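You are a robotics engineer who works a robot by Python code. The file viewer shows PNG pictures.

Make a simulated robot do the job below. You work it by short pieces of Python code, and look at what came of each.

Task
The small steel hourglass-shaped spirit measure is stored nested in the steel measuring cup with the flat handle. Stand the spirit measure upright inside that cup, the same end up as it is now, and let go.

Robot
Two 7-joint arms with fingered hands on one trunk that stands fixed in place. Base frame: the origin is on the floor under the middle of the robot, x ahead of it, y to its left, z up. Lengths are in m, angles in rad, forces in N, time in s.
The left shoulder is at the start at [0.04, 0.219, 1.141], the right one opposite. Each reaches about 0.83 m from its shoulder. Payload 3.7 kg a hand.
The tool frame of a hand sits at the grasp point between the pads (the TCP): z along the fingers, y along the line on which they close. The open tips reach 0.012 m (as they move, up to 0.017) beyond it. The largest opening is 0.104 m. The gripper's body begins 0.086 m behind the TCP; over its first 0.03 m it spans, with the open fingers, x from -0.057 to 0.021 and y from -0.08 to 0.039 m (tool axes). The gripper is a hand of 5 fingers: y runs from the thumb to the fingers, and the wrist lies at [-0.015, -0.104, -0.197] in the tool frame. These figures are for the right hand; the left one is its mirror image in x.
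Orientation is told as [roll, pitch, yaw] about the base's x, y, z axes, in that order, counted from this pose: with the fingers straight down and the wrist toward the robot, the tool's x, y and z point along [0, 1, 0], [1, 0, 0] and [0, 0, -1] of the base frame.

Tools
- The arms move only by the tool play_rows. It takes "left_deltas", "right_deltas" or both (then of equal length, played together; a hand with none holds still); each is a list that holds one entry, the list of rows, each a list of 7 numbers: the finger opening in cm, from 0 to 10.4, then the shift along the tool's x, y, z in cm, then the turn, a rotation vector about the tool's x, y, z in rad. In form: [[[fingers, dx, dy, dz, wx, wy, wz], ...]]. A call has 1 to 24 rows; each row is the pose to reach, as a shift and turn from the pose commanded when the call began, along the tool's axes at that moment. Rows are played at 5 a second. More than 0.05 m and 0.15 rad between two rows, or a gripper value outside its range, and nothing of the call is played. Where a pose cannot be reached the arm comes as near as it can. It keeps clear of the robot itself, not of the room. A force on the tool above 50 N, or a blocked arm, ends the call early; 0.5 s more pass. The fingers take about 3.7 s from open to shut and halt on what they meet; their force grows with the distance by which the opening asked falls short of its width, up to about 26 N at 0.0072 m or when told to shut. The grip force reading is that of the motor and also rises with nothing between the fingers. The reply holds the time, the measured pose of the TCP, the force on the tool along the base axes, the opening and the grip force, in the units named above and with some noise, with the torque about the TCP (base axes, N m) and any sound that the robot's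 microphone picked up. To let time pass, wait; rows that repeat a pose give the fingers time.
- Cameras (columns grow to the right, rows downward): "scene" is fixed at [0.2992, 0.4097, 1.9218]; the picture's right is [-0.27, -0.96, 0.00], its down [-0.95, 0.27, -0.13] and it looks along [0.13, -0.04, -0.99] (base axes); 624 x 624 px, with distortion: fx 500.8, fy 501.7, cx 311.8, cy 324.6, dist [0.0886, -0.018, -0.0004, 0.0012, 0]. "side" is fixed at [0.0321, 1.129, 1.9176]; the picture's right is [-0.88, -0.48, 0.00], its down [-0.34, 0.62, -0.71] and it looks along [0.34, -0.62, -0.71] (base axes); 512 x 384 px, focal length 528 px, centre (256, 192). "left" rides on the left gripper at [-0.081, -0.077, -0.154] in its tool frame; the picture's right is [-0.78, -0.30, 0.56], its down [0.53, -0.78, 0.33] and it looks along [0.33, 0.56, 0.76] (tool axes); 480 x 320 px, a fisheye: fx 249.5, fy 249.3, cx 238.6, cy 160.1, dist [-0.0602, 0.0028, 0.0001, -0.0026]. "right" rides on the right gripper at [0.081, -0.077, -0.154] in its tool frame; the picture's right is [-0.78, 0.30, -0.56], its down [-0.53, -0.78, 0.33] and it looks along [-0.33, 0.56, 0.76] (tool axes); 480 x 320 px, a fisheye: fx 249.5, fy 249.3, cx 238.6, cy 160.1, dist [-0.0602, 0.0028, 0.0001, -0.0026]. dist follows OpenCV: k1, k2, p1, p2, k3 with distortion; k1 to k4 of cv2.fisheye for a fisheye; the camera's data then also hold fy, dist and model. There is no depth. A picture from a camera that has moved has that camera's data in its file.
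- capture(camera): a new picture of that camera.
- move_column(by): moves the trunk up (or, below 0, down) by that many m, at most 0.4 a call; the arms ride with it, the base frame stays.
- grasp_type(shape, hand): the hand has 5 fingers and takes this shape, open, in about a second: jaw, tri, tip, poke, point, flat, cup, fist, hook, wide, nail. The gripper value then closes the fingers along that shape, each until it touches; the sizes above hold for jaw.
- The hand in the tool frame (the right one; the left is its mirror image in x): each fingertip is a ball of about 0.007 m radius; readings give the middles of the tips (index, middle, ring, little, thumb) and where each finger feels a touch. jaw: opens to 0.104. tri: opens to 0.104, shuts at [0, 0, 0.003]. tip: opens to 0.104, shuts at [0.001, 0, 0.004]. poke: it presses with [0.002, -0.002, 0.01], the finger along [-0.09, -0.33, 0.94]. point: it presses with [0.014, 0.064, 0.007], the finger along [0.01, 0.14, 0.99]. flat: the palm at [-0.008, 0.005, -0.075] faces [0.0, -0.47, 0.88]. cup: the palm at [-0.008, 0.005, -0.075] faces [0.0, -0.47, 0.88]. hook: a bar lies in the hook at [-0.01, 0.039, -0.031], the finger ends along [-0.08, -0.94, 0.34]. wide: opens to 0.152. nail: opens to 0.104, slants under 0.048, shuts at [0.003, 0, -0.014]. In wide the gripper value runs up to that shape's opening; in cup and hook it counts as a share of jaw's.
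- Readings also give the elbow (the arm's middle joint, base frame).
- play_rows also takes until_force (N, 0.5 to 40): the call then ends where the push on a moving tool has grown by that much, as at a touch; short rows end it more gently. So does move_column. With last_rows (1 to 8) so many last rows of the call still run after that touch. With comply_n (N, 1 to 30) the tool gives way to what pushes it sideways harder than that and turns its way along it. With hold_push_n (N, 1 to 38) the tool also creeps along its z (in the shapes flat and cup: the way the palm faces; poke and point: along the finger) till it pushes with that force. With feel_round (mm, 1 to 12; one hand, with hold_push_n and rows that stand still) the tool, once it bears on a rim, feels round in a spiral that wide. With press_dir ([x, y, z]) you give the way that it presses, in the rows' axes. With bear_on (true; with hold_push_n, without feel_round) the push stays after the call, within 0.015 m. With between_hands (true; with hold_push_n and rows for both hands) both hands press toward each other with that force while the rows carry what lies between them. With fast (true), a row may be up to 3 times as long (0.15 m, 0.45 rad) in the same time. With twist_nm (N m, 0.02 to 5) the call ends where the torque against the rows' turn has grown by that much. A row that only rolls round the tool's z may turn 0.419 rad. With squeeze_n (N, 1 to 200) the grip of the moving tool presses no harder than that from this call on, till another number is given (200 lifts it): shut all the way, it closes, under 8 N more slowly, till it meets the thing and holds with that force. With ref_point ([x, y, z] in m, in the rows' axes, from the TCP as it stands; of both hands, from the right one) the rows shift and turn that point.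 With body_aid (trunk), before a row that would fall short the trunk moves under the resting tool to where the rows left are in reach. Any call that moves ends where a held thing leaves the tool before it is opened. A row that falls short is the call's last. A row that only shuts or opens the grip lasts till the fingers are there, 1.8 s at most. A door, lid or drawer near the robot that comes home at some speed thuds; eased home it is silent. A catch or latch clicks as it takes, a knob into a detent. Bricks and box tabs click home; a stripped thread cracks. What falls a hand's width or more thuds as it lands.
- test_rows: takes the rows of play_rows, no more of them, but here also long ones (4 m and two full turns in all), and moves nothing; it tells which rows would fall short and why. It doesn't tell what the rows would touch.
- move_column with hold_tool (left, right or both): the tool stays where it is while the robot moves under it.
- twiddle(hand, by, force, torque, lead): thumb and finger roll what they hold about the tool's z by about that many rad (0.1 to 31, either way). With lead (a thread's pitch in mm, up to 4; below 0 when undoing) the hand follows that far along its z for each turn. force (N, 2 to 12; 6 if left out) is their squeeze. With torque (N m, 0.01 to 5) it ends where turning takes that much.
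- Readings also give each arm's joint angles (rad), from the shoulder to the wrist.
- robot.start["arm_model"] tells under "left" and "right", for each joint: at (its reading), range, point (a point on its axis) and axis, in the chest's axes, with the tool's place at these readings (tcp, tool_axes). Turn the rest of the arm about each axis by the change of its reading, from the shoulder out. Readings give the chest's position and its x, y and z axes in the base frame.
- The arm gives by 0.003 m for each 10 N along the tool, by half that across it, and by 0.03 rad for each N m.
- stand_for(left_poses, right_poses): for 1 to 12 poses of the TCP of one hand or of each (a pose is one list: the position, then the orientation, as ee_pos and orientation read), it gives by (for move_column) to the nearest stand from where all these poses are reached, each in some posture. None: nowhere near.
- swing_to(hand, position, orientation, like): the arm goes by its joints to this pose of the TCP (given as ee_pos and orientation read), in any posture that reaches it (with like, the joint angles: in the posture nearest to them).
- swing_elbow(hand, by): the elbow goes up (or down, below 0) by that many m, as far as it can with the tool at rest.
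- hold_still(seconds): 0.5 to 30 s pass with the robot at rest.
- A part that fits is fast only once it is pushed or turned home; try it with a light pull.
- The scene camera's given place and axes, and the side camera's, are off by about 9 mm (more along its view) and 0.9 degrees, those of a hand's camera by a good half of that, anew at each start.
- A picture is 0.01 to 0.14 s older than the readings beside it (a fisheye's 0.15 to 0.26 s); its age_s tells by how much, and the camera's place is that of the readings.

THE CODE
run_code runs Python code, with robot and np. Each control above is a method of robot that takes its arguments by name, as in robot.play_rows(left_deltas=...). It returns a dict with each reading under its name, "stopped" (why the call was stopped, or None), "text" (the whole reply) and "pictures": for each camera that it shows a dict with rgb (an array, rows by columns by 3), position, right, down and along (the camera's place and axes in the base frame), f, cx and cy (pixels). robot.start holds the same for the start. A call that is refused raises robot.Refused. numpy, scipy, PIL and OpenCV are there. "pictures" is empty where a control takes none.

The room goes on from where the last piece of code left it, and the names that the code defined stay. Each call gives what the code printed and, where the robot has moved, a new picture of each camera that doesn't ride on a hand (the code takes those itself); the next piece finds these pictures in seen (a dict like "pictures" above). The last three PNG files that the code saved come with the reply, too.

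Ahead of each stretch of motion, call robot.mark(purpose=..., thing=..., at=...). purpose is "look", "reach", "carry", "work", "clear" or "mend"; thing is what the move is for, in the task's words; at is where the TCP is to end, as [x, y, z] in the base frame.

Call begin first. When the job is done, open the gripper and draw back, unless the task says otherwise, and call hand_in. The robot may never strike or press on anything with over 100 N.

Request:
begin()

```text
The code runs in /workdir/runs/start0.
clock: 0.0
left_ee_pos: [0.3642, 0.4108, 1.1631]
left_orientation: [-0.002, 0.0, 0.0]
left_contact_force: [0.3, -0.1, 0.1]
left_ft_torque: [-0.02, 0.03, -0.04]
left_grip_width: 0.1038
left_grasp_force: 0.2
left_shape: jaw
left_fingertips: [[-0.0057, 0.0581, 0.0028], [0.0111, 0.0592, 0.0046], [0.0283, 0.0608, 0.0003], [0.043, 0.0566, -0.0189], [-0.0004, -0.059, 0.0017]]
left_joint angles: [0.374, 1.749, 0.3, 1.967, 1.737, -1.527, 0.442]
left_elbow: [0.0352, 0.5299, 1.205]
right_ee_pos: [0.4265, 0.0063, 1.2096]
right_orientation: [0.0, 0.001, -0.001]
right_contact_force: [0.3, 0.1, 0.4]
right_ft_torque: [0.01, 0.01, -0.04]
right_grip_width: 0.1033
right_grasp_force: 0.1
right_shape: jaw
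right_fingertips: [[0.0064, 0.0579, 0.0034], [-0.0112, 0.0598, 0.0034], [-0.0281, 0.0586, -0.0001], [-0.0431, 0.0569, -0.0195], [-0.0001, -0.0592, 0.002]]
right_joint angles: [2.26, 0.3, -1.484, 1.67, -1.518, 1.665, -1.765]
right_elbow: [0.2752, -0.2945, 1.3358]
trunk travel left (down, up): [-0.378, 0.094]
chest position: [0.0017, 0.0014, 1.1401]
chest axes: [[1.0, 0.0, -0.0009], [0.0, 1.0, -0.0019], [0.0009, 0.0019, 1.0]]
at 0 s; pictures: scene, side
```

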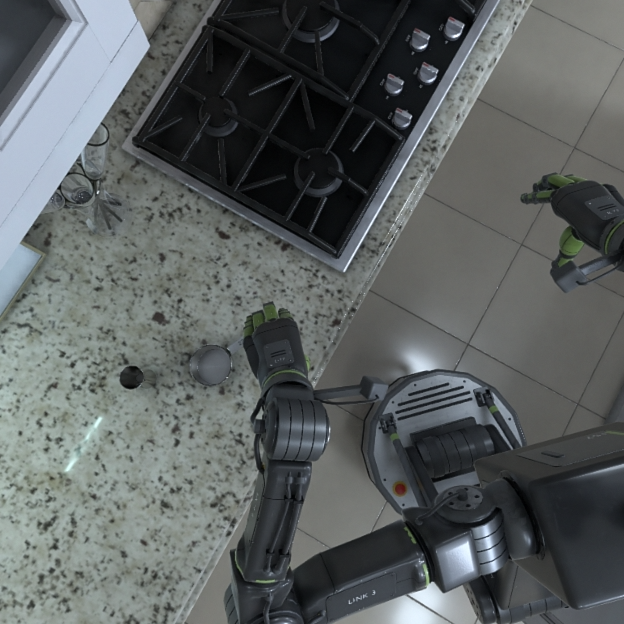

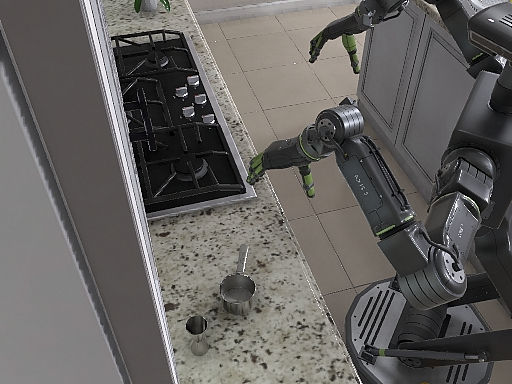

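```python
from PIL import Image
import cv2
print(robot.start.keys())
P=robot.start['pictures']
for k,v in P.items():
    print(k,{a:b for a,b in v.items() if a!='rgb'})
def crop(p,box,s,name):
    im=Image.fromarray(p['rgb']).crop(box)
    im=im.resize((im.width*s,im.height*s),Image.BICUBIC); im.save(name)
crop(P['scene'],(100,310,270,420),6,'a.png')
crop(P['side'],(165,230,285,370),7,'b.png')
r=robot.capture(camera='left')
print({a:b for a,b in r['pictures']['left'].items() if a!='rgb'})
crop(r['pictures']['left'],(0,0,480,320),2,'c.png')
print(robot.start['arm_model'])
```

```text
dict_keys(['stopped', 'text', 'clock', 'left_ee_pos', 'left_orientation', 'left_contact_force', 'left_ft_torque', 'left_grip_width', 'left_grasp_force', 'left_shape', 'left_fingertips', 'left_joint angles', 'left_elbow', 'right_ee_pos', 'right_orientation', 'right_contact_force', 'right_ft_torque', 'right_grip_width', 'right_grasp_force', 'right_shape', 'right_fingertips', 'right_joint angles', 'right_elbow', 'trunk travel left (down, up)', 'chest position', 'chest axes', 'pictures', 'arm_model'])
scene {'position': array([0.2992, 0.4097, 1.9218]), 'right': array([-0.2719, -0.9623,  0.    ]), 'down': array([-0.9538,  0.2695, -0.133 ]), 'along': array([ 0.128 , -0.0362, -0.9911]), 'f': 500.8, 'cx': 311.8, 'cy': 324.6, 'fy': 501.7, 'dist': array([ 0.0886, -0.018 , -0.0004,  0.0012,  0.    ]), 'model': 'radial', 'age_s': 0.103}
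right {'position': array([0.3496, 0.087 , 1.3622]), 'right': array([ 0.2978, -0.7761,  0.556 ]), 'down': array([-0.7765, -0.5356, -0.3318]), 'along': array([ 0.5553, -0.333 , -0.762 ]), 'f': 249.5, 'cx': 238.6, 'cy': 160.1, 'fy': 249.3, 'dist': array([-0.0602,  0.0028,  0.0001, -0.0026]), 'model': 'fisheye', 'age_s': 0.204}
left {'position': array([0.2869, 0.3287, 1.3174]), 'right': array([-0.2968, -0.7772, -0.5549]), 'down': array([-0.7774,  0.5341, -0.3323]), 'along': array([ 0.5545,  0.3328, -0.7627]), 'f': 249.5, 'cx': 238.6, 'cy': 160.1, 'fy': 249.3, 'dist': array([-0.0602,  0.0028,  0.0001, -0.0026]), 'model': 'fisheye', 'age_s': 0.163}
side {'position': array([0.0321, 1.129 , 1.9176]), 'right': array([-0.8765, -0.4814,  0.    ]), 'down': array([-0.3401,  0.6192, -0.7078]), 'along': array([ 0.3407, -0.6204, -0.7064]), 'f': 527.5, 'cx': 256.0, 'cy': 192.0, 'age_s': 0.111}
{'position': array([0.2869, 0.3287, 1.3174]), 'right': array([-0.2968, -0.7772, -0.5549]), 'down': array([-0.7774,  0.5341, -0.3323]), 'along': array([ 0.5545,  0.3328, -0.7627]), 'f': 249.5, 'cx': 238.6, 'cy': 160.1, 'fy': 249.3, 'dist': array([-0.0602,  0.0028,  0.0001, -0.0026]), 'model': 'fisheye', 'age_s': 0.163}
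{'left': {'at': [0.37367, 1.74865, 0.29967, 1.96611, 1.7373, -1.52664, 0.44157], 'range': [[-1.15192, 2.96706], [-0.40143, 2.56563], [-2.56563, 2.56563], [0.03491, 2.51327], [-2.86234, 2.86234], [-2.00713, 2.00713], [-3.00197, 3.00197]], 'point': [[0.039, 0.1485, 0.0009], [0.039, 0.217, 0.001], [0.0328, 0.3106, 0.0169], [0.0341, 0.528, 0.0663], [0.1089, 0.5056, 0.1217], [0.2577, 0.4204, 0.2228], [0.2909, 0.4205, 0.1789]], 'axis': [[0.0, -1.0, -0.0019], [0.9307, -0.0007, 0.3659], [0.0647, -0.9839, -0.1665], [0.6188, 0.1705, -0.7668], [-0.7474, 0.4282, -0.508], [-0.341, -0.9034, -0.2599], [-0.6026, -0.0021, 0.798]], 'slides': [False, False, False, False, False, False, False], 'tcp': [0.3624, 0.4059, 0.0257], 'tool_axes': [[-0.0001, 1.0, 0.0026], [1.0, 0.0001, 0.001], [0.001, 0.0026, -1.0]]}, 'right': {'at': [2.26107, 0.29967, -1.48388, 1.6708, -1.51826, 1.66539, -1.76523], 'range': [[-1.15192, 2.96706], [-0.40143, 2.56563], [-2.56563, 2.56563], [0.03491, 2.51327], [-2.86234, 2.86234], [-2.00713, 2.00713], [-3.00197, 3.00197]], 'point': [[0.039, -0.1528, 0.0003], [0.039, -0.2213, 0.0002], [0.109, -0.2495, 0.0581], [0.2759, -0.2963, 0.1983], [0.3, -0.2088, 0.2291], [0.3193, -0.0144, 0.2678], [0.3524, -0.0143, 0.2239]], 'axis': [[0.0, -1.0, -0.0019], [0.6374, 0.0015, -0.7705], [0.7362, -0.2963, 0.6085], [-0.6547, -0.0844, 0.7511], [0.0969, 0.9762, 0.1941], [-0.7829, 0.1952, -0.5907], [0.6026, 0.0022, -0.798]], 'slides': [False, False, False, False, False, False, False], 'tcp': [0.4239, 0.0011, 0.0707], 'tool_axes': [[0.0003, 1.0, 0.003], [1.0, -0.0003, 0.001], [0.001, 0.003, -1.0]]}}
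at 0 s; pictures: a.png, b.png, c.png
```

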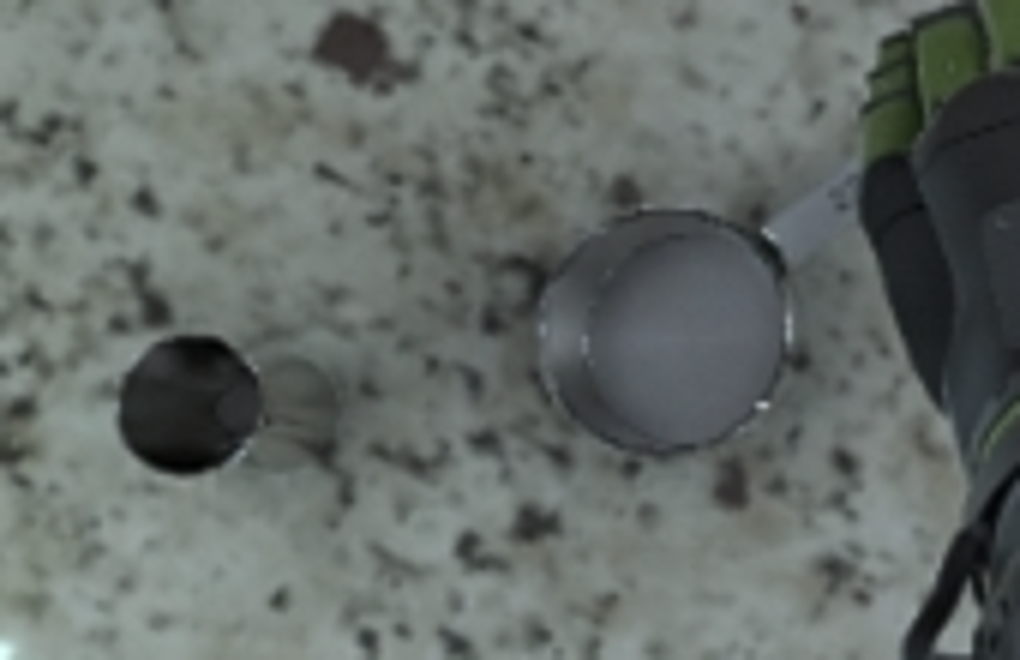

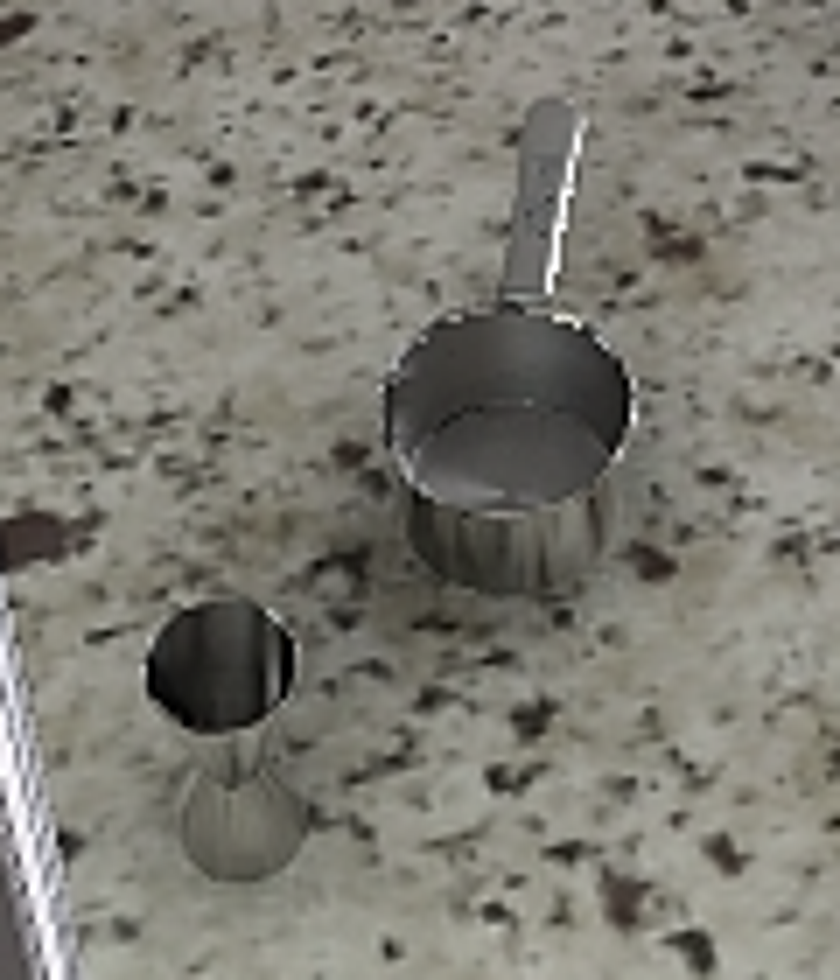

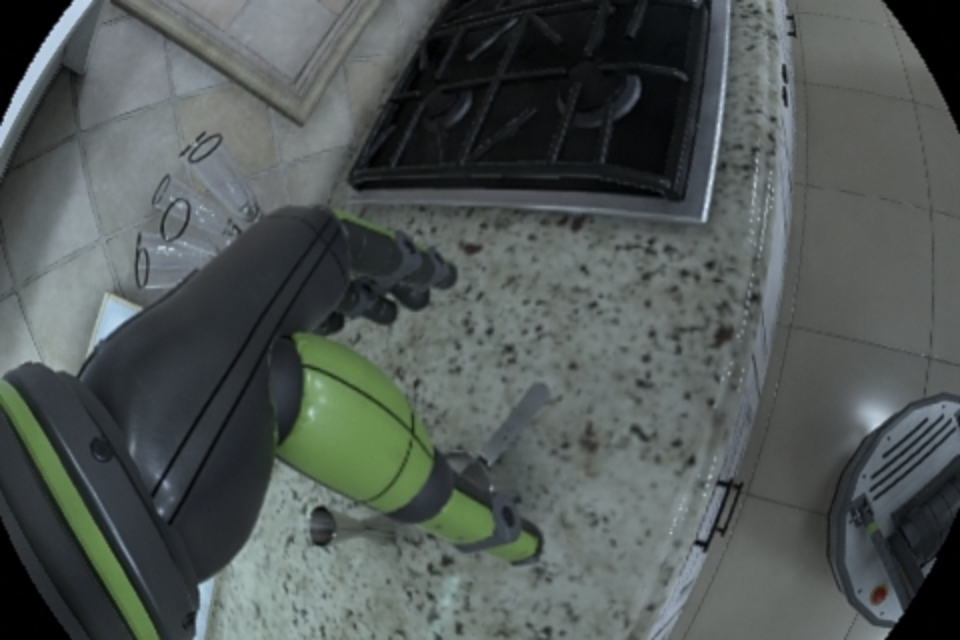

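```python
from scipy.spatial.transform import Rotation as Rot
from scipy.optimize import least_squares
L0=r['pictures']['left']
def K(p): return np.array([[p['f'],0,p['cx']],[0,p.get('fy',p['f']),p['cy']],[0,0,1.]])
def RC(p): return np.array([p['right'],p['down'],p['along']])
def ray(p,u,v):
    pt=np.array([[[u,v]]],float)
    if p.get('model')=='fisheye': n=cv2.fisheye.undistortPoints(pt,K(p),np.array(p['dist']))[0,0]
    elif 'dist' in p: n=cv2.undistortPoints(pt,K(p),np.array(p['dist']))[0,0]
    else: n=np.array([(u-p['cx'])/p['f'],(v-p['cy'])/p['f']])
    d=RC(p).T@np.array([n[0],n[1],1]); return np.array(p['position']),d/np.linalg.norm(d)
def proj(p,X):
    X=np.atleast_2d(X).astype(float); c=(X-p['position'])@RC(p).T
    if p.get('model')=='fisheye': return cv2.fisheye.projectPoints(c[:,None],np.zeros(3),np.zeros(3),K(p),np.array(p['dist']))[0][:,0]
    return cv2.projectPoints(c,np.zeros(3),np.zeros(3),K(p),np.array(p.get('dist',np.zeros(5))))[0][:,0]
def tri(obs):
    A=np.zeros((3,3));b=np.zeros(3);rs=[]
    for p,u,v in obs:
        o,d=ray(p,u,v);M=np.eye(3)-np.outer(d,d);A+=M;b+=M@o;rs.append((o,M))
    X=np.linalg.solve(A,b);return X,[round(np.linalg.norm(M@(X-o)),4) for o,M in rs]
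def onz(p,u,v,z):
    o,d=ray(p,u,v);return o+d*(z-o[2])/d[2]
np.set_printoptions(precision=4,suppress=True)
sc=lambda x,y:(P['scene'],100+x/6-.5,310+y/6-.5)
sd=lambda x,y:(P['side'],165+x/7-.5,230+y/7-.5)
lf=lambda x,y:(L0,x/2-.5,y/2-.5)
print('jig top',tri([sc(190,404),sd(221,666)]),tri([sc(190,404),sd(221,666),lf(321,526)]))
print('jig base',tri([sc(284,412),sd(242,826)]))
print('cup top',tri([sc(665,331),sd(510,408)]))
print('cup base',tri([sc(693,340),sd(510,498)]))
print('stain',tri([sc(352,47),sd(35,538)]))
print('handle tip',tri([sd(553,98),lf(542,384)]))
print('hob corner',tri([(P['scene'],344,272),(P['side'],256,196),lf(707,222)]),tri([(P['scene'],344,272),(P['side'],256,196)]))
crop(L0,(140,180,300,300),6,'c.png')
for k in ['scene','side']:
    im=P[k]['rgb'].copy(); im=cv2.resize(im,None,fx=2,fy=2,interpolation=cv2.INTER_CUBIC)
    R0=np.array([[0,1,0],[1,0,0],[0,0,-1.]])
    for h in ['left','right']:
        T=np.array(robot.start[h+'_fingertips'])@R0.T+robot.start[h+'_ee_pos']
        for u,v in proj(P[k],T): cv2.circle(im,(int(2*u+1),int(2*v+1)),2,(255,0,0),-1)
    Image.fromarray(im).save(k+'.png')
```

```text
jig top (array([0.4055, 0.7102, 1.0099]), [np.float64(0.0092), np.float64(0.0092)]) (array([0.4116, 0.7077, 1.0014]), [np.float64(0.0091), np.float64(0.0122), np.float64(0.0085)])
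jig base (array([0.4058, 0.7112, 0.9218]), [np.float64(0.0091), np.float64(0.0091)])
cup top (array([0.3916, 0.5763, 0.9741]), [np.float64(0.0093), np.float64(0.0093)])
cup base (array([0.3919, 0.5771, 0.9255]), [np.float64(0.0088), np.float64(0.0088)])
stain (array([0.516 , 0.6609, 0.9256]), [np.float64(0.0096), np.float64(0.0096)])
handle tip (array([0.4464, 0.4497, 0.9615]), [np.float64(0.0088), np.float64(0.0088)])
hob corner (array([0.5105, 0.2693, 0.9282]), [np.float64(0.0123), np.float64(0.0076), np.float64(0.014)]) (array([0.5054, 0.2803, 0.935 ]), [np.float64(0.0065), np.float64(0.0065)])
at 0 s; pictures: c.png, scene.png, side.png
```

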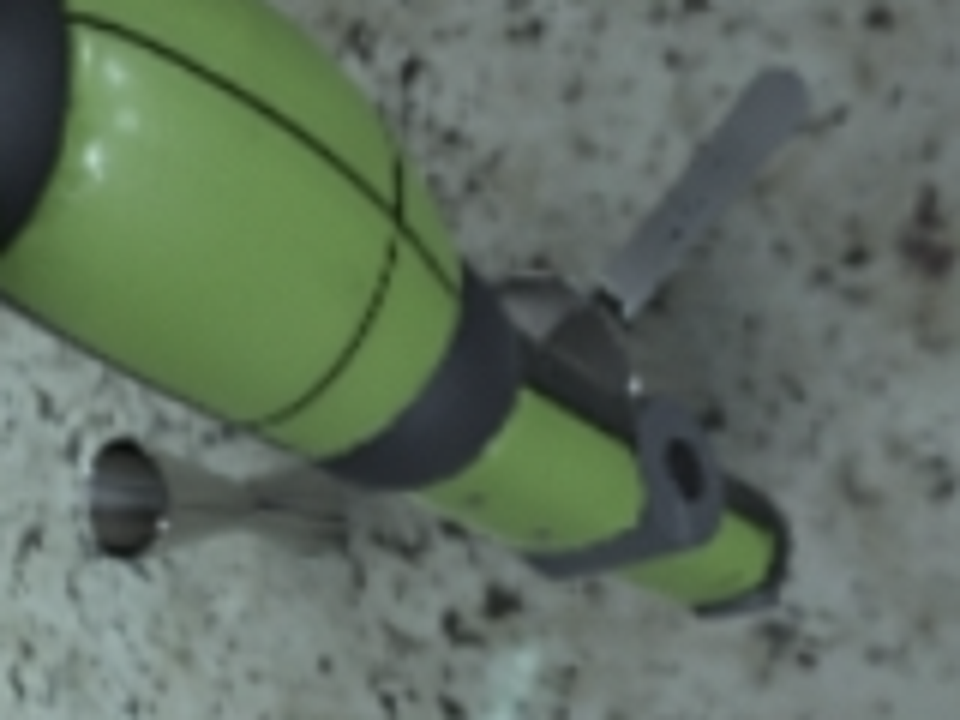

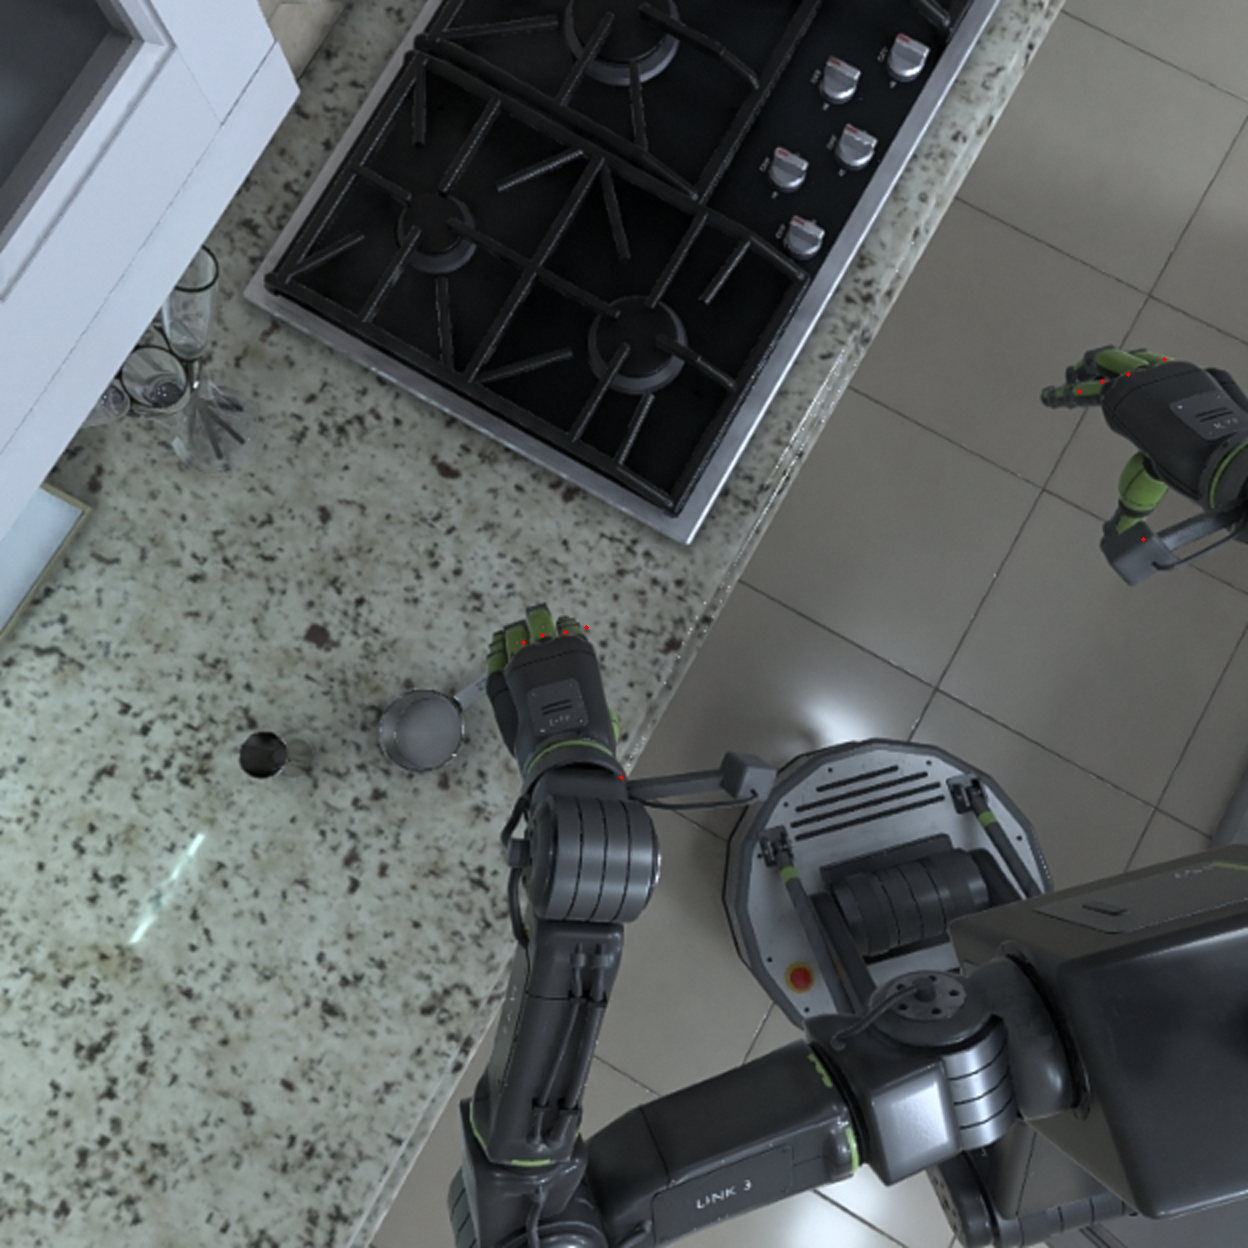

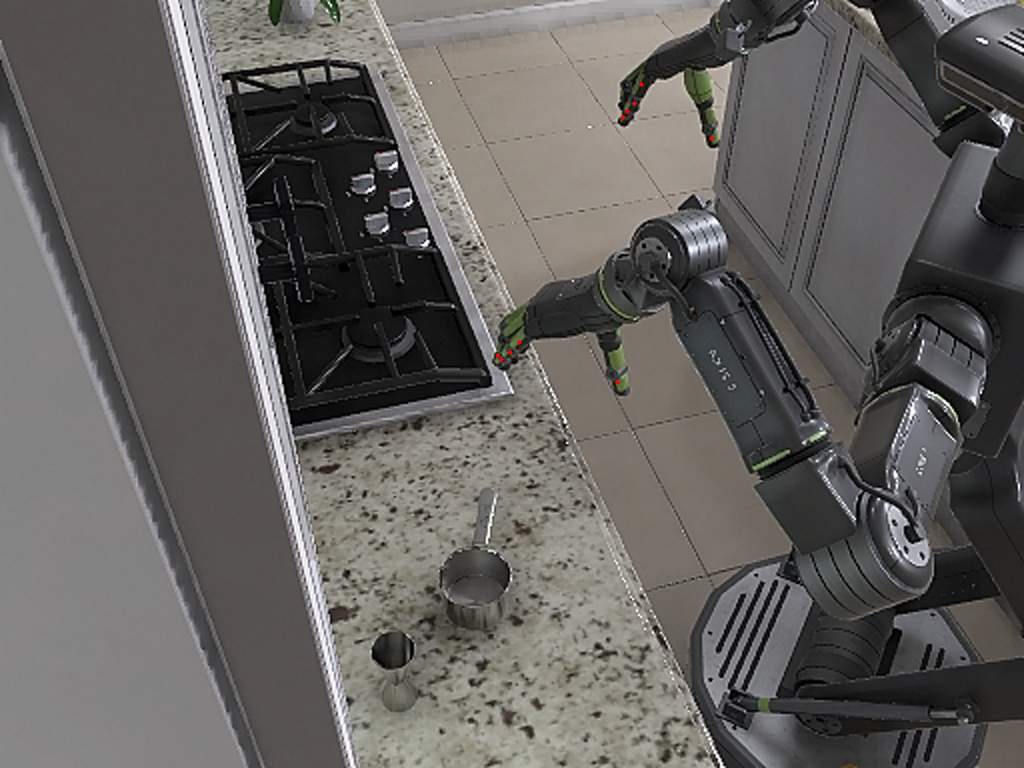

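```python
def ortho(p,z,x0=0.15,x1=0.75,y0=0.25,y1=0.85,res=0.001):
    xs=np.arange(x1,x0,-res);ys=np.arange(y1,y0,-res)
    X,Y=np.meshgrid(xs,ys,indexing='ij')
    G=np.stack([X,Y,np.full_like(X,z)],-1)
    uv=proj(p,G.reshape(-1,3)).reshape(X.shape+(2,)).astype(np.float32)
    return cv2.remap(p['rgb'],uv[...,0],uv[...,1],cv2.INTER_CUBIC),G
O=[ortho(p,0.92)[0] for p in (P['scene'],P['side'],L0)]
Image.fromarray(np.hstack(O)).save('a.png')
crop(P['side'],(235,20,375,210),6,'b.png')
crop(P['scene'],(505,160,624,300),7,'c.png')
print([onz(P['scene'],*q,0.92) for q in [(530,5),(370,285),(185,620)]])
```

```text
[array([ 0.9556, -0.2523,  0.92  ]), array([0.4745, 0.237 , 0.92  ]), array([-0.0295,  0.7427,  0.92  ])]
at 0 s; pictures: a.png, b.png, c.png
```

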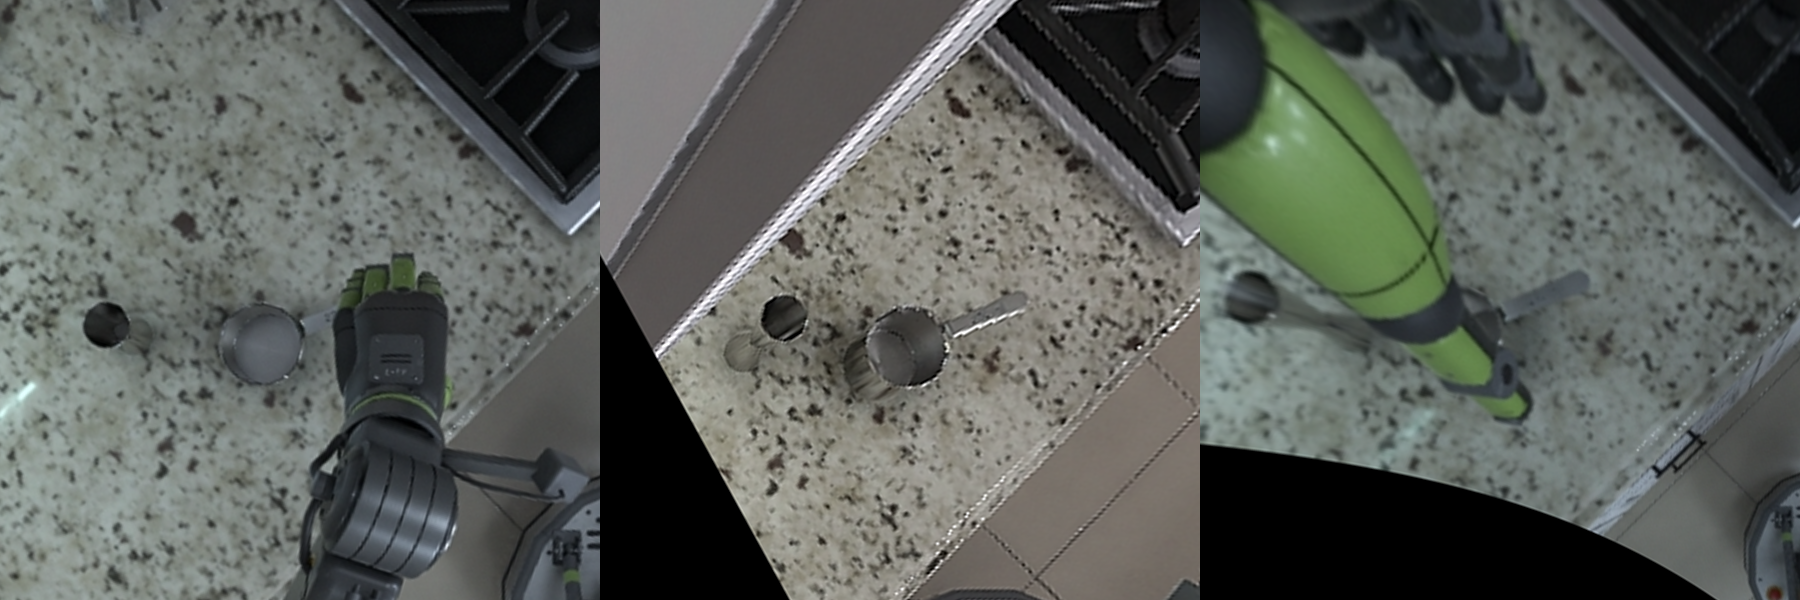

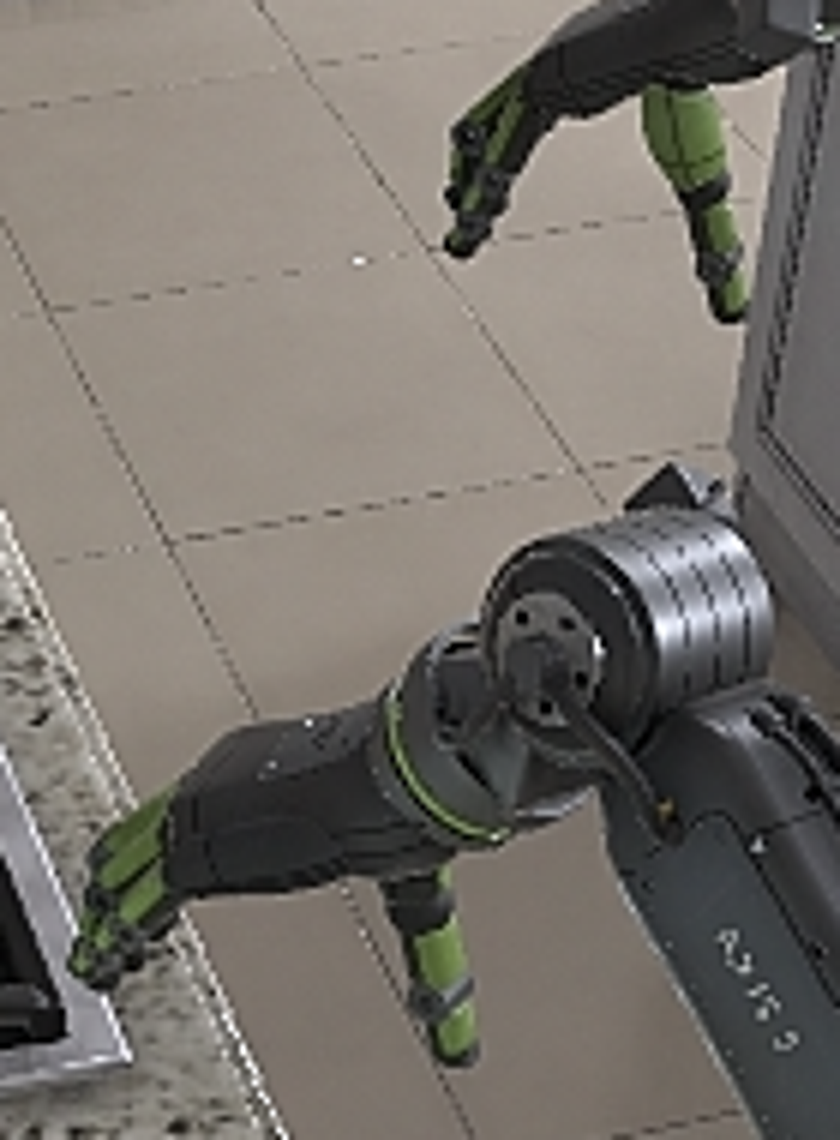

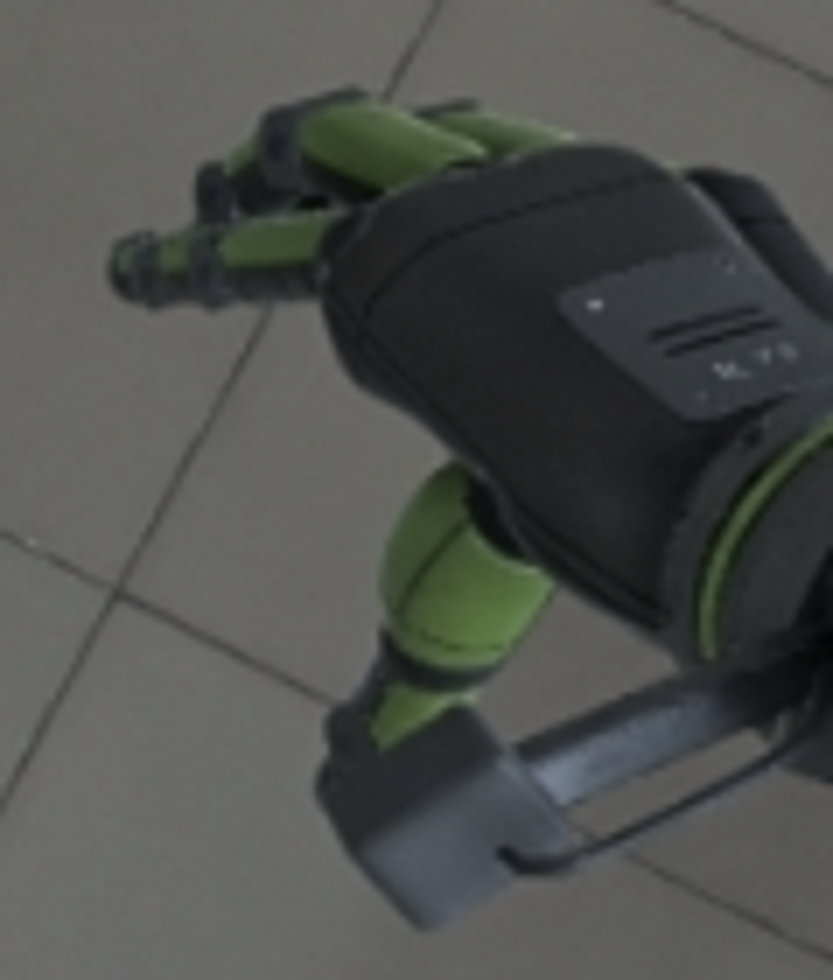

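```python
R0=np.array([[0,1,0],[1,0,0],[0,0,-1.]])
def Rt(o): return Rot.from_euler('xyz',o).as_matrix()@R0
def corr(p,c):
    q=dict(p);R=RC(p)
    q['position']=np.array(p['position'])+R.T@c[:3]
    R2=Rot.from_rotvec(c[3:6]).as_matrix()@R
    q['right'],q['down'],q['along']=R2
    return q
def hp(im):
    g=cv2.cvtColor(im,cv2.COLOR_RGB2GRAY).astype(np.float32)
    return cv2.GaussianBlur(g,(0,0),1.5)-cv2.GaussianBlur(g,(0,0),8)
def match(pa,pb,z,S=32,th=0.72,w=22,step=25):
    A,G=ortho(pa,z,0.05,0.8,0.2,0.95);B,_=ortho(pb,z,0.05,0.8,0.2,0.95);a=hp(A);b=hp(B);out=[]
    for i in range(w+S,a.shape[0]-w-S,step):
        for j in range(w+S,a.shape[1]-w-S,step):
            X=G[i,j]
            if X[0]+X[1]<0.76 or X[0]-X[1]>0.2: continue
            if np.hypot(X[0]-.39,X[1]-.577)<.075 or np.hypot(X[0]-.405,X[1]-.71)<.05: continue
            t=a[i-w:i+w+1,j-w:j+w+1]
            if t.std()<3 or A[i-w:i+w+1,j-w:j+w+1].max(-1).min()==0: continue
            m=cv2.matchTemplate(b[i-w-S:i+w+S+1,j-w-S:j+w+S+1],t,cv2.TM_CCOEFF_NORMED)
            k,l=np.unravel_index(m.argmax(),m.shape)
            if m[k,l]<th or min(k,l)==0 or max(k,l)==2*S: continue
            dk=.5*(m[k-1,l]-m[k+1,l])/(m[k-1,l]-2*m[k,l]+m[k+1,l]);dl=.5*(m[k,l-1]-m[k,l+1])/(m[k,l-1]-2*m[k,l]+m[k,l+1])
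            X2=X-0.001*np.array([k+dk-S,l+dl-S,0])
            out.append((proj(pa,X)[0],proj(pb,X2)[0]))
    return np.array(out)
def rays(p,uv):
    pt=np.array(uv,float).reshape(-1,1,2).copy()
    if p.get('model')=='fisheye': n=cv2.fisheye.undistortPoints(pt,K(p),np.array(p['dist']))[:,0]
    else: n=cv2.undistortPoints(pt,K(p),np.array(p.get('dist',np.zeros(5))))[:,0]
    return np.c_[n,np.ones(len(n))]@RC(p)
def onzs(p,uv,z):
    d=rays(p,uv);o=np.array(p['position']);return o+d*((z-o[2])/d[:,2])[:,None]
V={'scene':(P['scene'],0),'side':(P['side'],1),'L0':(L0,2),'R0':(P['right'],3)}
M=[]
for a,b in [('scene','side'),('scene','L0'),('side','L0'),('scene','R0')]:
    m=match(V[a][0],V[b][0],0.92);print(a,b,len(m))
    if len(m)>3: M.append((a,b,m))
s=robot.start
tips=lambda s,h:np.array(s[h+'_fingertips'])@Rt(s[h+'_orientation']).T+s[h+'_ee_pos']
TL,TR=tips(s,'left'),tips(s,'right')
KN=[('side',TL[4],(235+455/6-.5,20+1046/6-.5)),('side',TR[4],(235+729/6-.5,20+305/6-.5)),('side',TR[0],(235+459/6-.5,20+243/6-.5)),
    ('scene',TR[0],(505+135/7-.5,160+268/7-.5)),('L0',TL[4],(524/2-.5,544/2-.5)),('L0',TL[0],(444/2-.5,276/2-.5))]
def cams(x): return {k:corr(p,x[6*i:6*i+6]) for k,(p,i) in V.items()}
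def resid(x):
    C=cams(x);z=x[24];R=[]
    for i in range(4):
        f=1 if i<2 else .55
        R+=list(x[6*i:6*i+3]/(f*np.array([.005,.005,.008])))+list(x[6*i+3:6*i+6]/(f*.01))
    for a,b,m in M: R+=list(((onzs(C[a],m[:,0],z)-onzs(C[b],m[:,1],z))[:,:2]/0.0015).ravel())
    for k,X,uv in KN: R+=list((proj(C[k],X)[0]-uv)/(1.0 if k[0]=='s' else 2.5))
    return np.array(R)
x=np.r_[np.zeros(24),.92]
def solve():
    global x,C
    f=least_squares(resid,x,loss='soft_l1',x_scale=0.01);x=f.x;C=cams(x)
    print(x[:24].reshape(4,6),x[24],'sd z',np.sqrt(np.linalg.inv(f.jac.T@f.jac)[24,24]))
    for a,b,m in M: print(a,b,len(m),np.median(np.linalg.norm(onzs(C[a],m[:,0],x[24])-onzs(C[b],m[:,1],x[24]),axis=1)))
    for k,X,uv in KN: print(k,proj(C[k],X)[0]-uv)
solve()
sc=lambda x,y:(C['scene'],100+x/6-.5,310+y/6-.5)
sd=lambda x,y:(C['side'],165+x/7-.5,230+y/7-.5)
lf=lambda x,y:(C['L0'],140+x/6-.5,180+y/6-.5)
def report():
    print('jig top',tri([sc(190,404),sd(221,666),lf(128,498)]))
    print('jig base',tri([sc(284,412),sd(242,826)]))
    print('cup top',tri([sc(665,331),sd(510,408)]))
    print('cup base',tri([sc(693,340),sd(510,498)]))
report()
```

```text
scene side 159
scene L0 137
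side L0 119
scene R0 126
[[ 0.0368  0.167   0.1032 -0.2595 -0.0005  0.0044]
 [ 0.2462 -0.3944  0.5649  0.316   0.2493 -0.1934]
 [-0.2909 -0.0014 -0.4161  0.0001 -0.3858  0.0005]
 [-0.0742 -0.1598 -0.5547 -0.      0.      0.    ]] 1.7960015700644165 sd z 0.1242886563371868
scene side 159 3.204432744924199e-05
scene L0 137 4.9516480032472585e-05
side L0 119 3.617900074322635e-05
scene R0 126 4.176275400875779e-05
side [ -0.5048 185.5078]
side [31.7587 -0.0503]
side [-1.6829 -1.2618]
scene [-0.0206 -0.1891]
L0 [  3.9929 -79.8485]
L0 [23.7783 18.7192]
jig top (array([0.1436, 0.4158, 1.7962]), [np.float64(0.0), np.float64(0.0), np.float64(0.0)])
jig base (array([0.1436, 0.4159, 1.7961]), [np.float64(0.0), np.float64(0.0)])
cup top (array([0.1435, 0.4157, 1.7963]), [np.float64(0.0), np.float64(0.0)])
cup base (array([0.1436, 0.4157, 1.7961]), [np.float64(0.0), np.float64(0.0)])
at 0 s; pictures: none, as the robot has not moved
```

```python
def resid(x):
    C=cams(x);z=x[24];R=[]
    for i in range(4):
        f=1 if i<2 else .55
        R+=list(x[6*i:6*i+3]/(f*np.array([.005,.005,.008])))+list(x[6*i+3:6*i+6]/(f*.01))
    for a,b,m in M:
        e=((proj(C[b],onzs(C[a],m[:,0],z))-m[:,1])/1.0).ravel()
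        R+=list(np.sign(e)*np.sqrt(np.log1p(e*e)))
    for k,X,uv in KN: R+=list((proj(C[k],X)[0]-uv)/(1.0 if k[0]=='s' else 2.5))
    return np.array(R)
x=np.r_[np.zeros(24),.92]
def solve():
    global x,C
    f=least_squares(resid,x,x_scale=0.01);x=f.x;C=cams(x)
    print(x[:24].reshape(4,6),x[24],'sd z',np.sqrt(np.linalg.inv(f.jac.T@f.jac)[24,24]))
    for a,b,m in M: print(a,b,len(m),np.median(np.linalg.norm(onzs(C[a],m[:,0],x[24])-onzs(C[b],m[:,1],x[24]),axis=1)))
    for k,X,uv in KN: print(k,proj(C[k],X)[0]-uv)
solve();report()
```

```text
[[ 0.0059  0.0019 -0.0069 -0.0032 -0.015   0.003 ]
 [-0.0056 -0.0028  0.0073 -0.0037 -0.0021 -0.007 ]
 [ 0.0016  0.0046  0.0022  0.0085 -0.005  -0.0012]
 [-0.0028  0.0017 -0.0051  0.0006  0.0012  0.0035]] 0.914481423125913 sd z 0.002396814393625768
scene side 159 0.0003429163672163301
scene L0 137 0.00026273620207218387
side L0 119 0.0002497730907228767
scene R0 126 0.0009506636680184446
side [ 0.0635 -0.1587]
side [-0.1142  0.2328]
side [0.5108 0.5855]
scene [0.1863 0.691 ]
L0 [-0.2635 -0.2483]
L0 [-0.1461  1.3017]
jig top (array([0.4097, 0.6974, 1.001 ]), [np.float64(0.0008), np.float64(0.0005), np.float64(0.0004)])
jig base (array([0.4103, 0.6977, 0.9121]), [np.float64(0.0002), np.float64(0.0002)])
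cup top (array([0.3956, 0.5619, 0.9649]), [np.float64(0.0008), np.float64(0.0008)])
cup base (array([0.3962, 0.5621, 0.9152]), [np.float64(0.0001), np.float64(0.0001)])
at 0 s; pictures: none, as the robot has not moved
```

```python
def plane(p,a,b):
    o,d1=ray(p,*a);_,d2=ray(p,*b);n=np.cross(d1,d2);return o,n/np.linalg.norm(n)
o2,n2=plane(C['side'],(103,0),(178,383))
for uv in [(149,46),(75,160),(0,272)]:
    o,d=ray(C['scene'],*uv);print('cabinet lower edge',o+d*((o2-o)@n2)/(d@n2))
from scipy.spatial.transform import Slerp
cmd={'p':np.array(s['left_ee_pos']),'R':Rt(s['left_orientation']),'g':10.4}
def mkrows(ps,Rs,gs):
    return [[float(g),*(100*cmd['R'].T@(p-cmd['p'])).tolist(),*Rot.from_matrix(cmd['R'].T@R).as_rotvec().tolist()] for p,R,g in zip(ps,Rs,gs)]
def path(ctrl,R1,g1,n):
    from math import comb
    t=np.arange(1,n+1)/n;t=t*t*(3-2*t)
    c=np.array([cmd['p']]+list(ctrl));m=len(c)-1
    ps=sum(comb(m,i)*((1-t)**(m-i)*t**i)[:,None]*c[i] for i in range(m+1))
    Rs=Slerp([0,1],Rot.from_matrix([cmd['R'],R1]))(np.clip(t,0,1)).as_matrix()
    return ps,Rs,cmd['g']+(g1-cmd['g'])*t
def show(r):
    for k in ['stopped','clock','left_ee_pos','left_orientation','left_contact_force','left_ft_torque','left_grip_width','left_grasp_force','left_fingertips','left_elbow']: print(k,r.get(k))
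    for l in r['text'].split('\n'):
        if any(w in l for w in ['touch','sound','heard']): print(l)
def play(pl,**kw):
    r=robot.play_rows(left_deltas=[mkrows(*pl)],**kw)
    cmd.update(p=pl[0][-1].copy(),R=pl[1][-1],g=pl[2][-1])
    if r['stopped']: cmd['p']=np.array(r['left_ee_pos'])
    show(r);return r
YAW=0.7
pl=path([[0.39,0.60,1.16],[0.410,0.6975,1.11],[0.410,0.6975,1.055]],Rt([0,0,YAW]),7.5,13)
rows=mkrows(*pl)+mkrows([np.array(q) for q in [[.41,.6975,.99],[.41,.6975,1.08],[.396,.562,1.08],[.396,.562,.99]]],[Rt([0,0,YAW])]*4,[7.5]*4)
print(robot.test_rows(left_deltas=[rows])['text'])
print(np.linalg.norm(np.diff(pl[0],axis=0),axis=1))
```

```text
cabinet lower edge [0.7063 0.4665 1.4059]
cabinet lower edge [0.6004 0.5733 1.4054]
cabinet lower edge [0.5015 0.6731 1.4034]
every row is in reach
left fingertips at the last pose, as now bent (base frame): [[0.444, 0.593, 0.989], [0.433, 0.607, 0.988], [0.423, 0.621, 0.992], [0.411, 0.63, 1.011], [0.35, 0.522, 0.99]]
[0.0258 0.0371 0.0431 0.0443 0.0417 0.0363 0.0297 0.0229 0.0171 0.0122
 0.0078 0.0028]
at 0 s; pictures: scene, side
```

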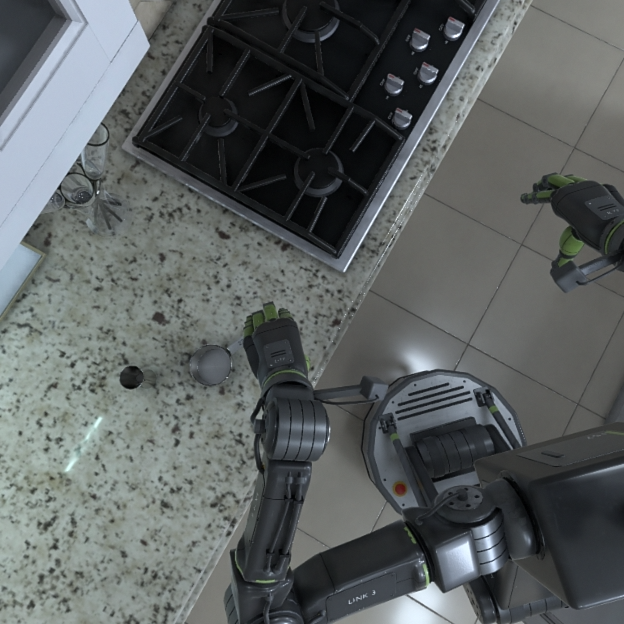

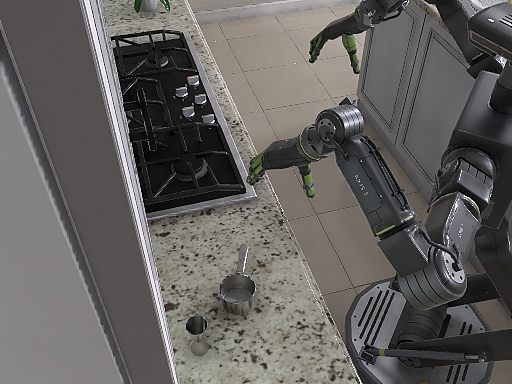

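```python
robot.mark(purpose='reach',thing='spirit measure',at=[0.410,0.6975,1.045])
r=robot.grasp_type(shape='tri',hand='left');print(r['left_fingertips'])
pl=path([[0.39,0.60,1.16],[0.410,0.6975,1.11],[0.410,0.6975,1.045]],Rt([0,0,YAW]),7.0,13)
r=play(pl);s1=r
L1=robot.capture(camera='left')['pictures']['left']
crop(L1,(0,0,480,320),3,'c.png')
```

```text
[[-0.008, 0.0582, 0.0029], [0.0087, 0.0586, 0.0034], [0.0249, -0.008, -0.05], [0.0365, -0.0092, -0.0562], [-0.0004, -0.059, 0.0017]]
stopped None
clock 4.0
left_ee_pos [0.4112, 0.695, 1.0463]
left_orientation [0.0, 0.005, 0.696]
left_contact_force [0.7, -0.8, -0.1]
left_ft_torque [0.02, 0.02, -0.02]
left_grip_width 0.072
left_grasp_force 0.0
left_fingertips [[-0.0078, 0.042, 0.0033], [0.0092, 0.0422, 0.0033], [0.0254, -0.0066, -0.0552], [0.0362, -0.0086, -0.0615], [-0.0003, -0.0414, 0.0034]]
left_elbow [0.0554, 0.5355, 1.1685]
at 4 s; pictures: scene, side, c.png
```

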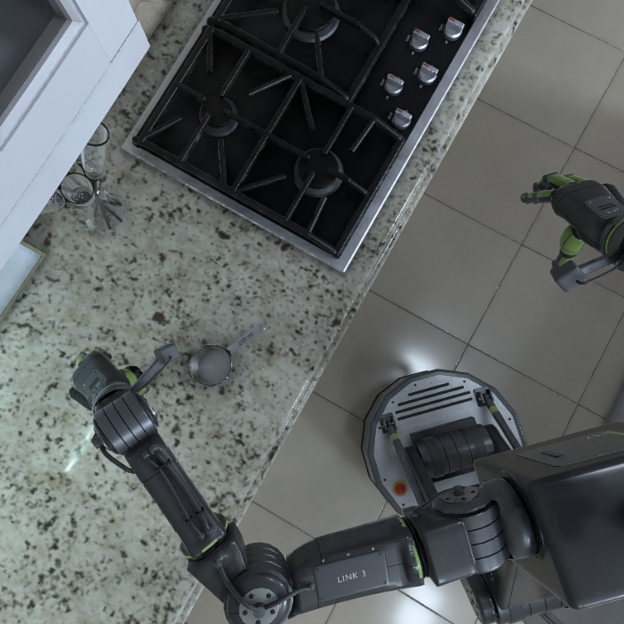

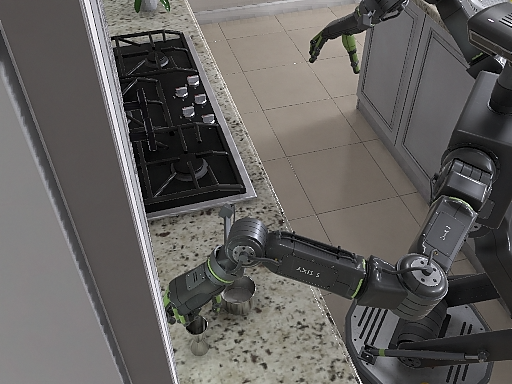

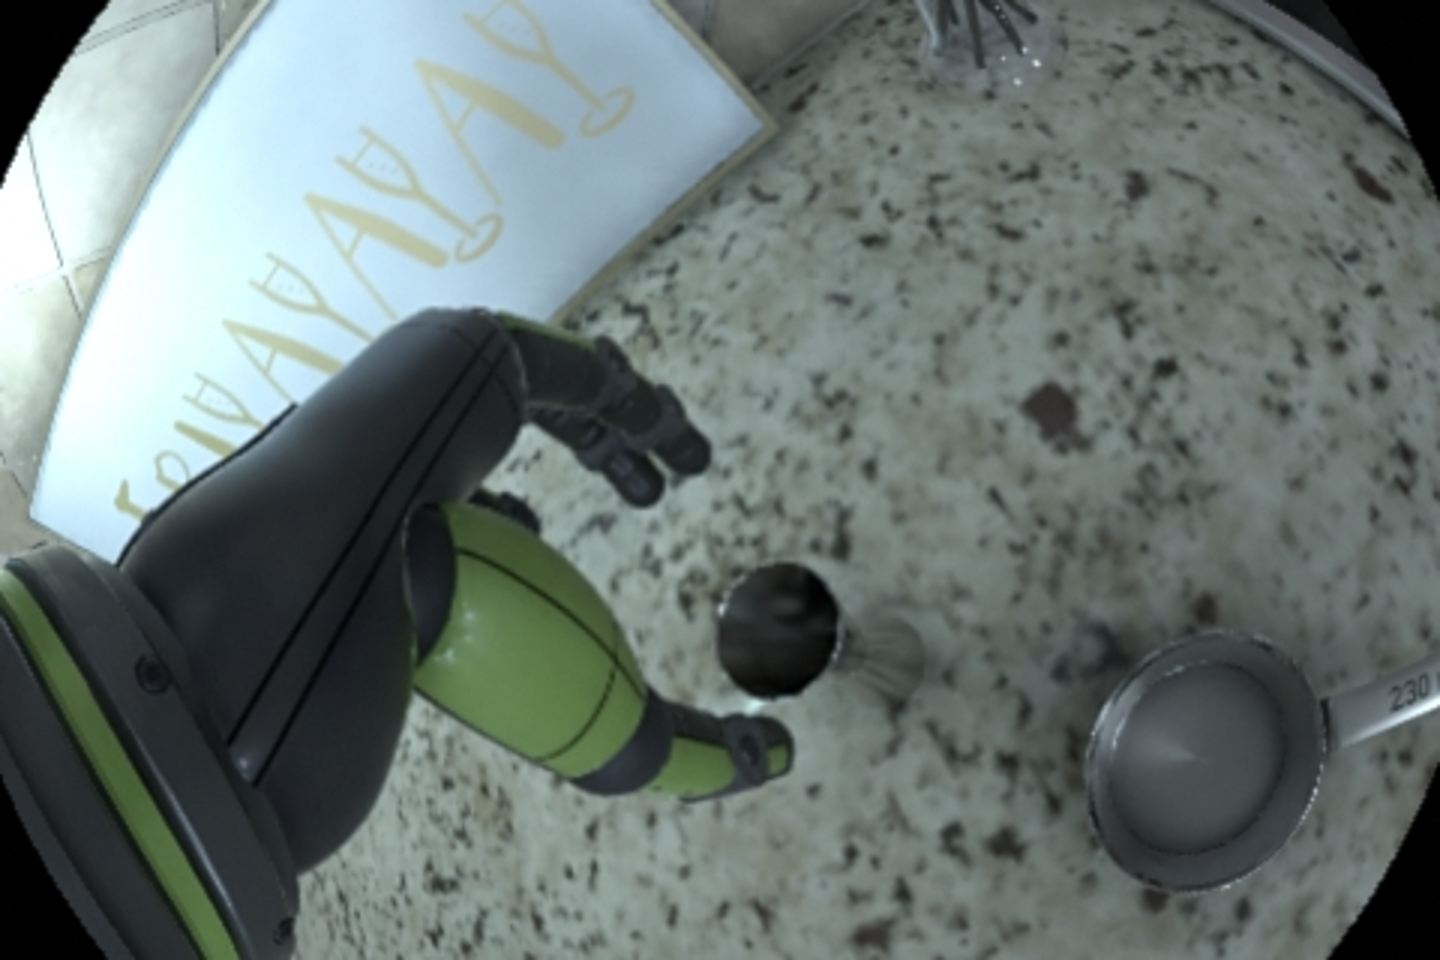

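```python
r=robot.capture(camera='left');L1=r['pictures']['left'];print(r.get('left_ee_pos'),r.get('left_orientation'))
V['L1']=(L1,2);V['scene1']=(seen['scene'],0);C=cams(x)
for a,b in [('scene','L1'),('side','L1'),('L0','L1')]:
    m=match(C[a],C[b],x[24],S=12);print(a,b,len(m))
    if len(m)>3: M.append((a,b,m))
T1=tips(s1,'left')
KN+=[('L1',T1[0],(686/3-.5,452/3-.5)),('L1',T1[1],(642/3-.5,484/3-.5)),('L1',T1[4],(766/3-.5,746/3-.5))]
solve();report()
def circ(c,r): 
    a=np.linspace(0,2*np.pi,48);return np.c_[c[0]+r*np.cos(a),c[1]+r*np.sin(a),np.full(48,c[2])]
def overlay(p,cs,box,s,name,pts=[]):
    im=np.array(Image.fromarray(p['rgb']).crop(box).resize(((box[2]-box[0])*s,(box[3]-box[1])*s),Image.BICUBIC))
    for X in [circ(c,r) for c,r in cs]+list(pts):
        for u,v in proj(p,X): cv2.circle(im,(int((u+.5-box[0])*s),int((v+.5-box[1])*s)),1,(255,0,0),-1)
    Image.fromarray(im).save(name)
l1=lambda a,b:(C['L1'],a/3-.5,b/3-.5)
J,e=tri([sc(190,404),sd(221,666),lf(128,498),l1(779,630)]);print(J,e)
U,e=tri([sc(665,331),sd(510,408),l1(1208,761)]);print(U,e)
Z=x[24]
overlay(C['L1'],[(J,.021),([J[0],J[1],Z],.018),(U,.039),([U[0],U[1],Z],.035)],(220,160,470,310),6,'c.png')
```

```text
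None None
scene L1 208
side L1 46
L0 L1 43
[[ 0.0115  0.0002 -0.0077  0.0001 -0.0102  0.0085]
 [-0.0027 -0.0034  0.0039 -0.0028 -0.0008 -0.0021]
 [ 0.0035  0.0047  0.0011  0.013  -0.0022  0.002 ]
 [-0.0027  0.0025 -0.0053 -0.0017  0.0027  0.007 ]] 0.9140609792563341 sd z 0.0013487534779459075
scene side 159 0.0002375809061129132
scene L0 137 0.00024671622958265363
side L0 119 0.0002095059844666065
scene R0 126 0.0011076824452086107
scene L1 208 0.00016864356078267255
side L1 46 0.00020247030172318052
L0 L1 43 0.00025628752607158685
side [-0.8746 -0.0866]
side [-0.2261  0.7339]
side [0.5722 0.8833]
scene [-0.0685  1.0887]
L0 [-2.8591 -2.0527]
L0 [-1.4141  0.0936]
L1 [ 1.5559 -1.8071]
L1 [ 1.1428 -1.9113]
L1 [-0.0621 -2.8115]
jig top (array([0.4063, 0.6978, 1.0006]), [np.float64(0.0006), np.float64(0.0003), np.float64(0.0004)])
jig base (array([0.4066, 0.6982, 0.9118]), [np.float64(0.0003), np.float64(0.0003)])
cup top (array([0.3929, 0.5618, 0.9642]), [np.float64(0.0006), np.float64(0.0006)])
cup base (array([0.3933, 0.5621, 0.9148]), [np.float64(0.0001), np.float64(0.0001)])
[0.4064 0.6979 1.0007] [np.float64(0.0005), np.float64(0.0004), np.float64(0.0005), np.float64(0.0003)]
[0.3935 0.5618 0.9635] [np.float64(0.0003), np.float64(0.0012), np.float64(0.0011)]
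at 4 s; pictures: c.png
```

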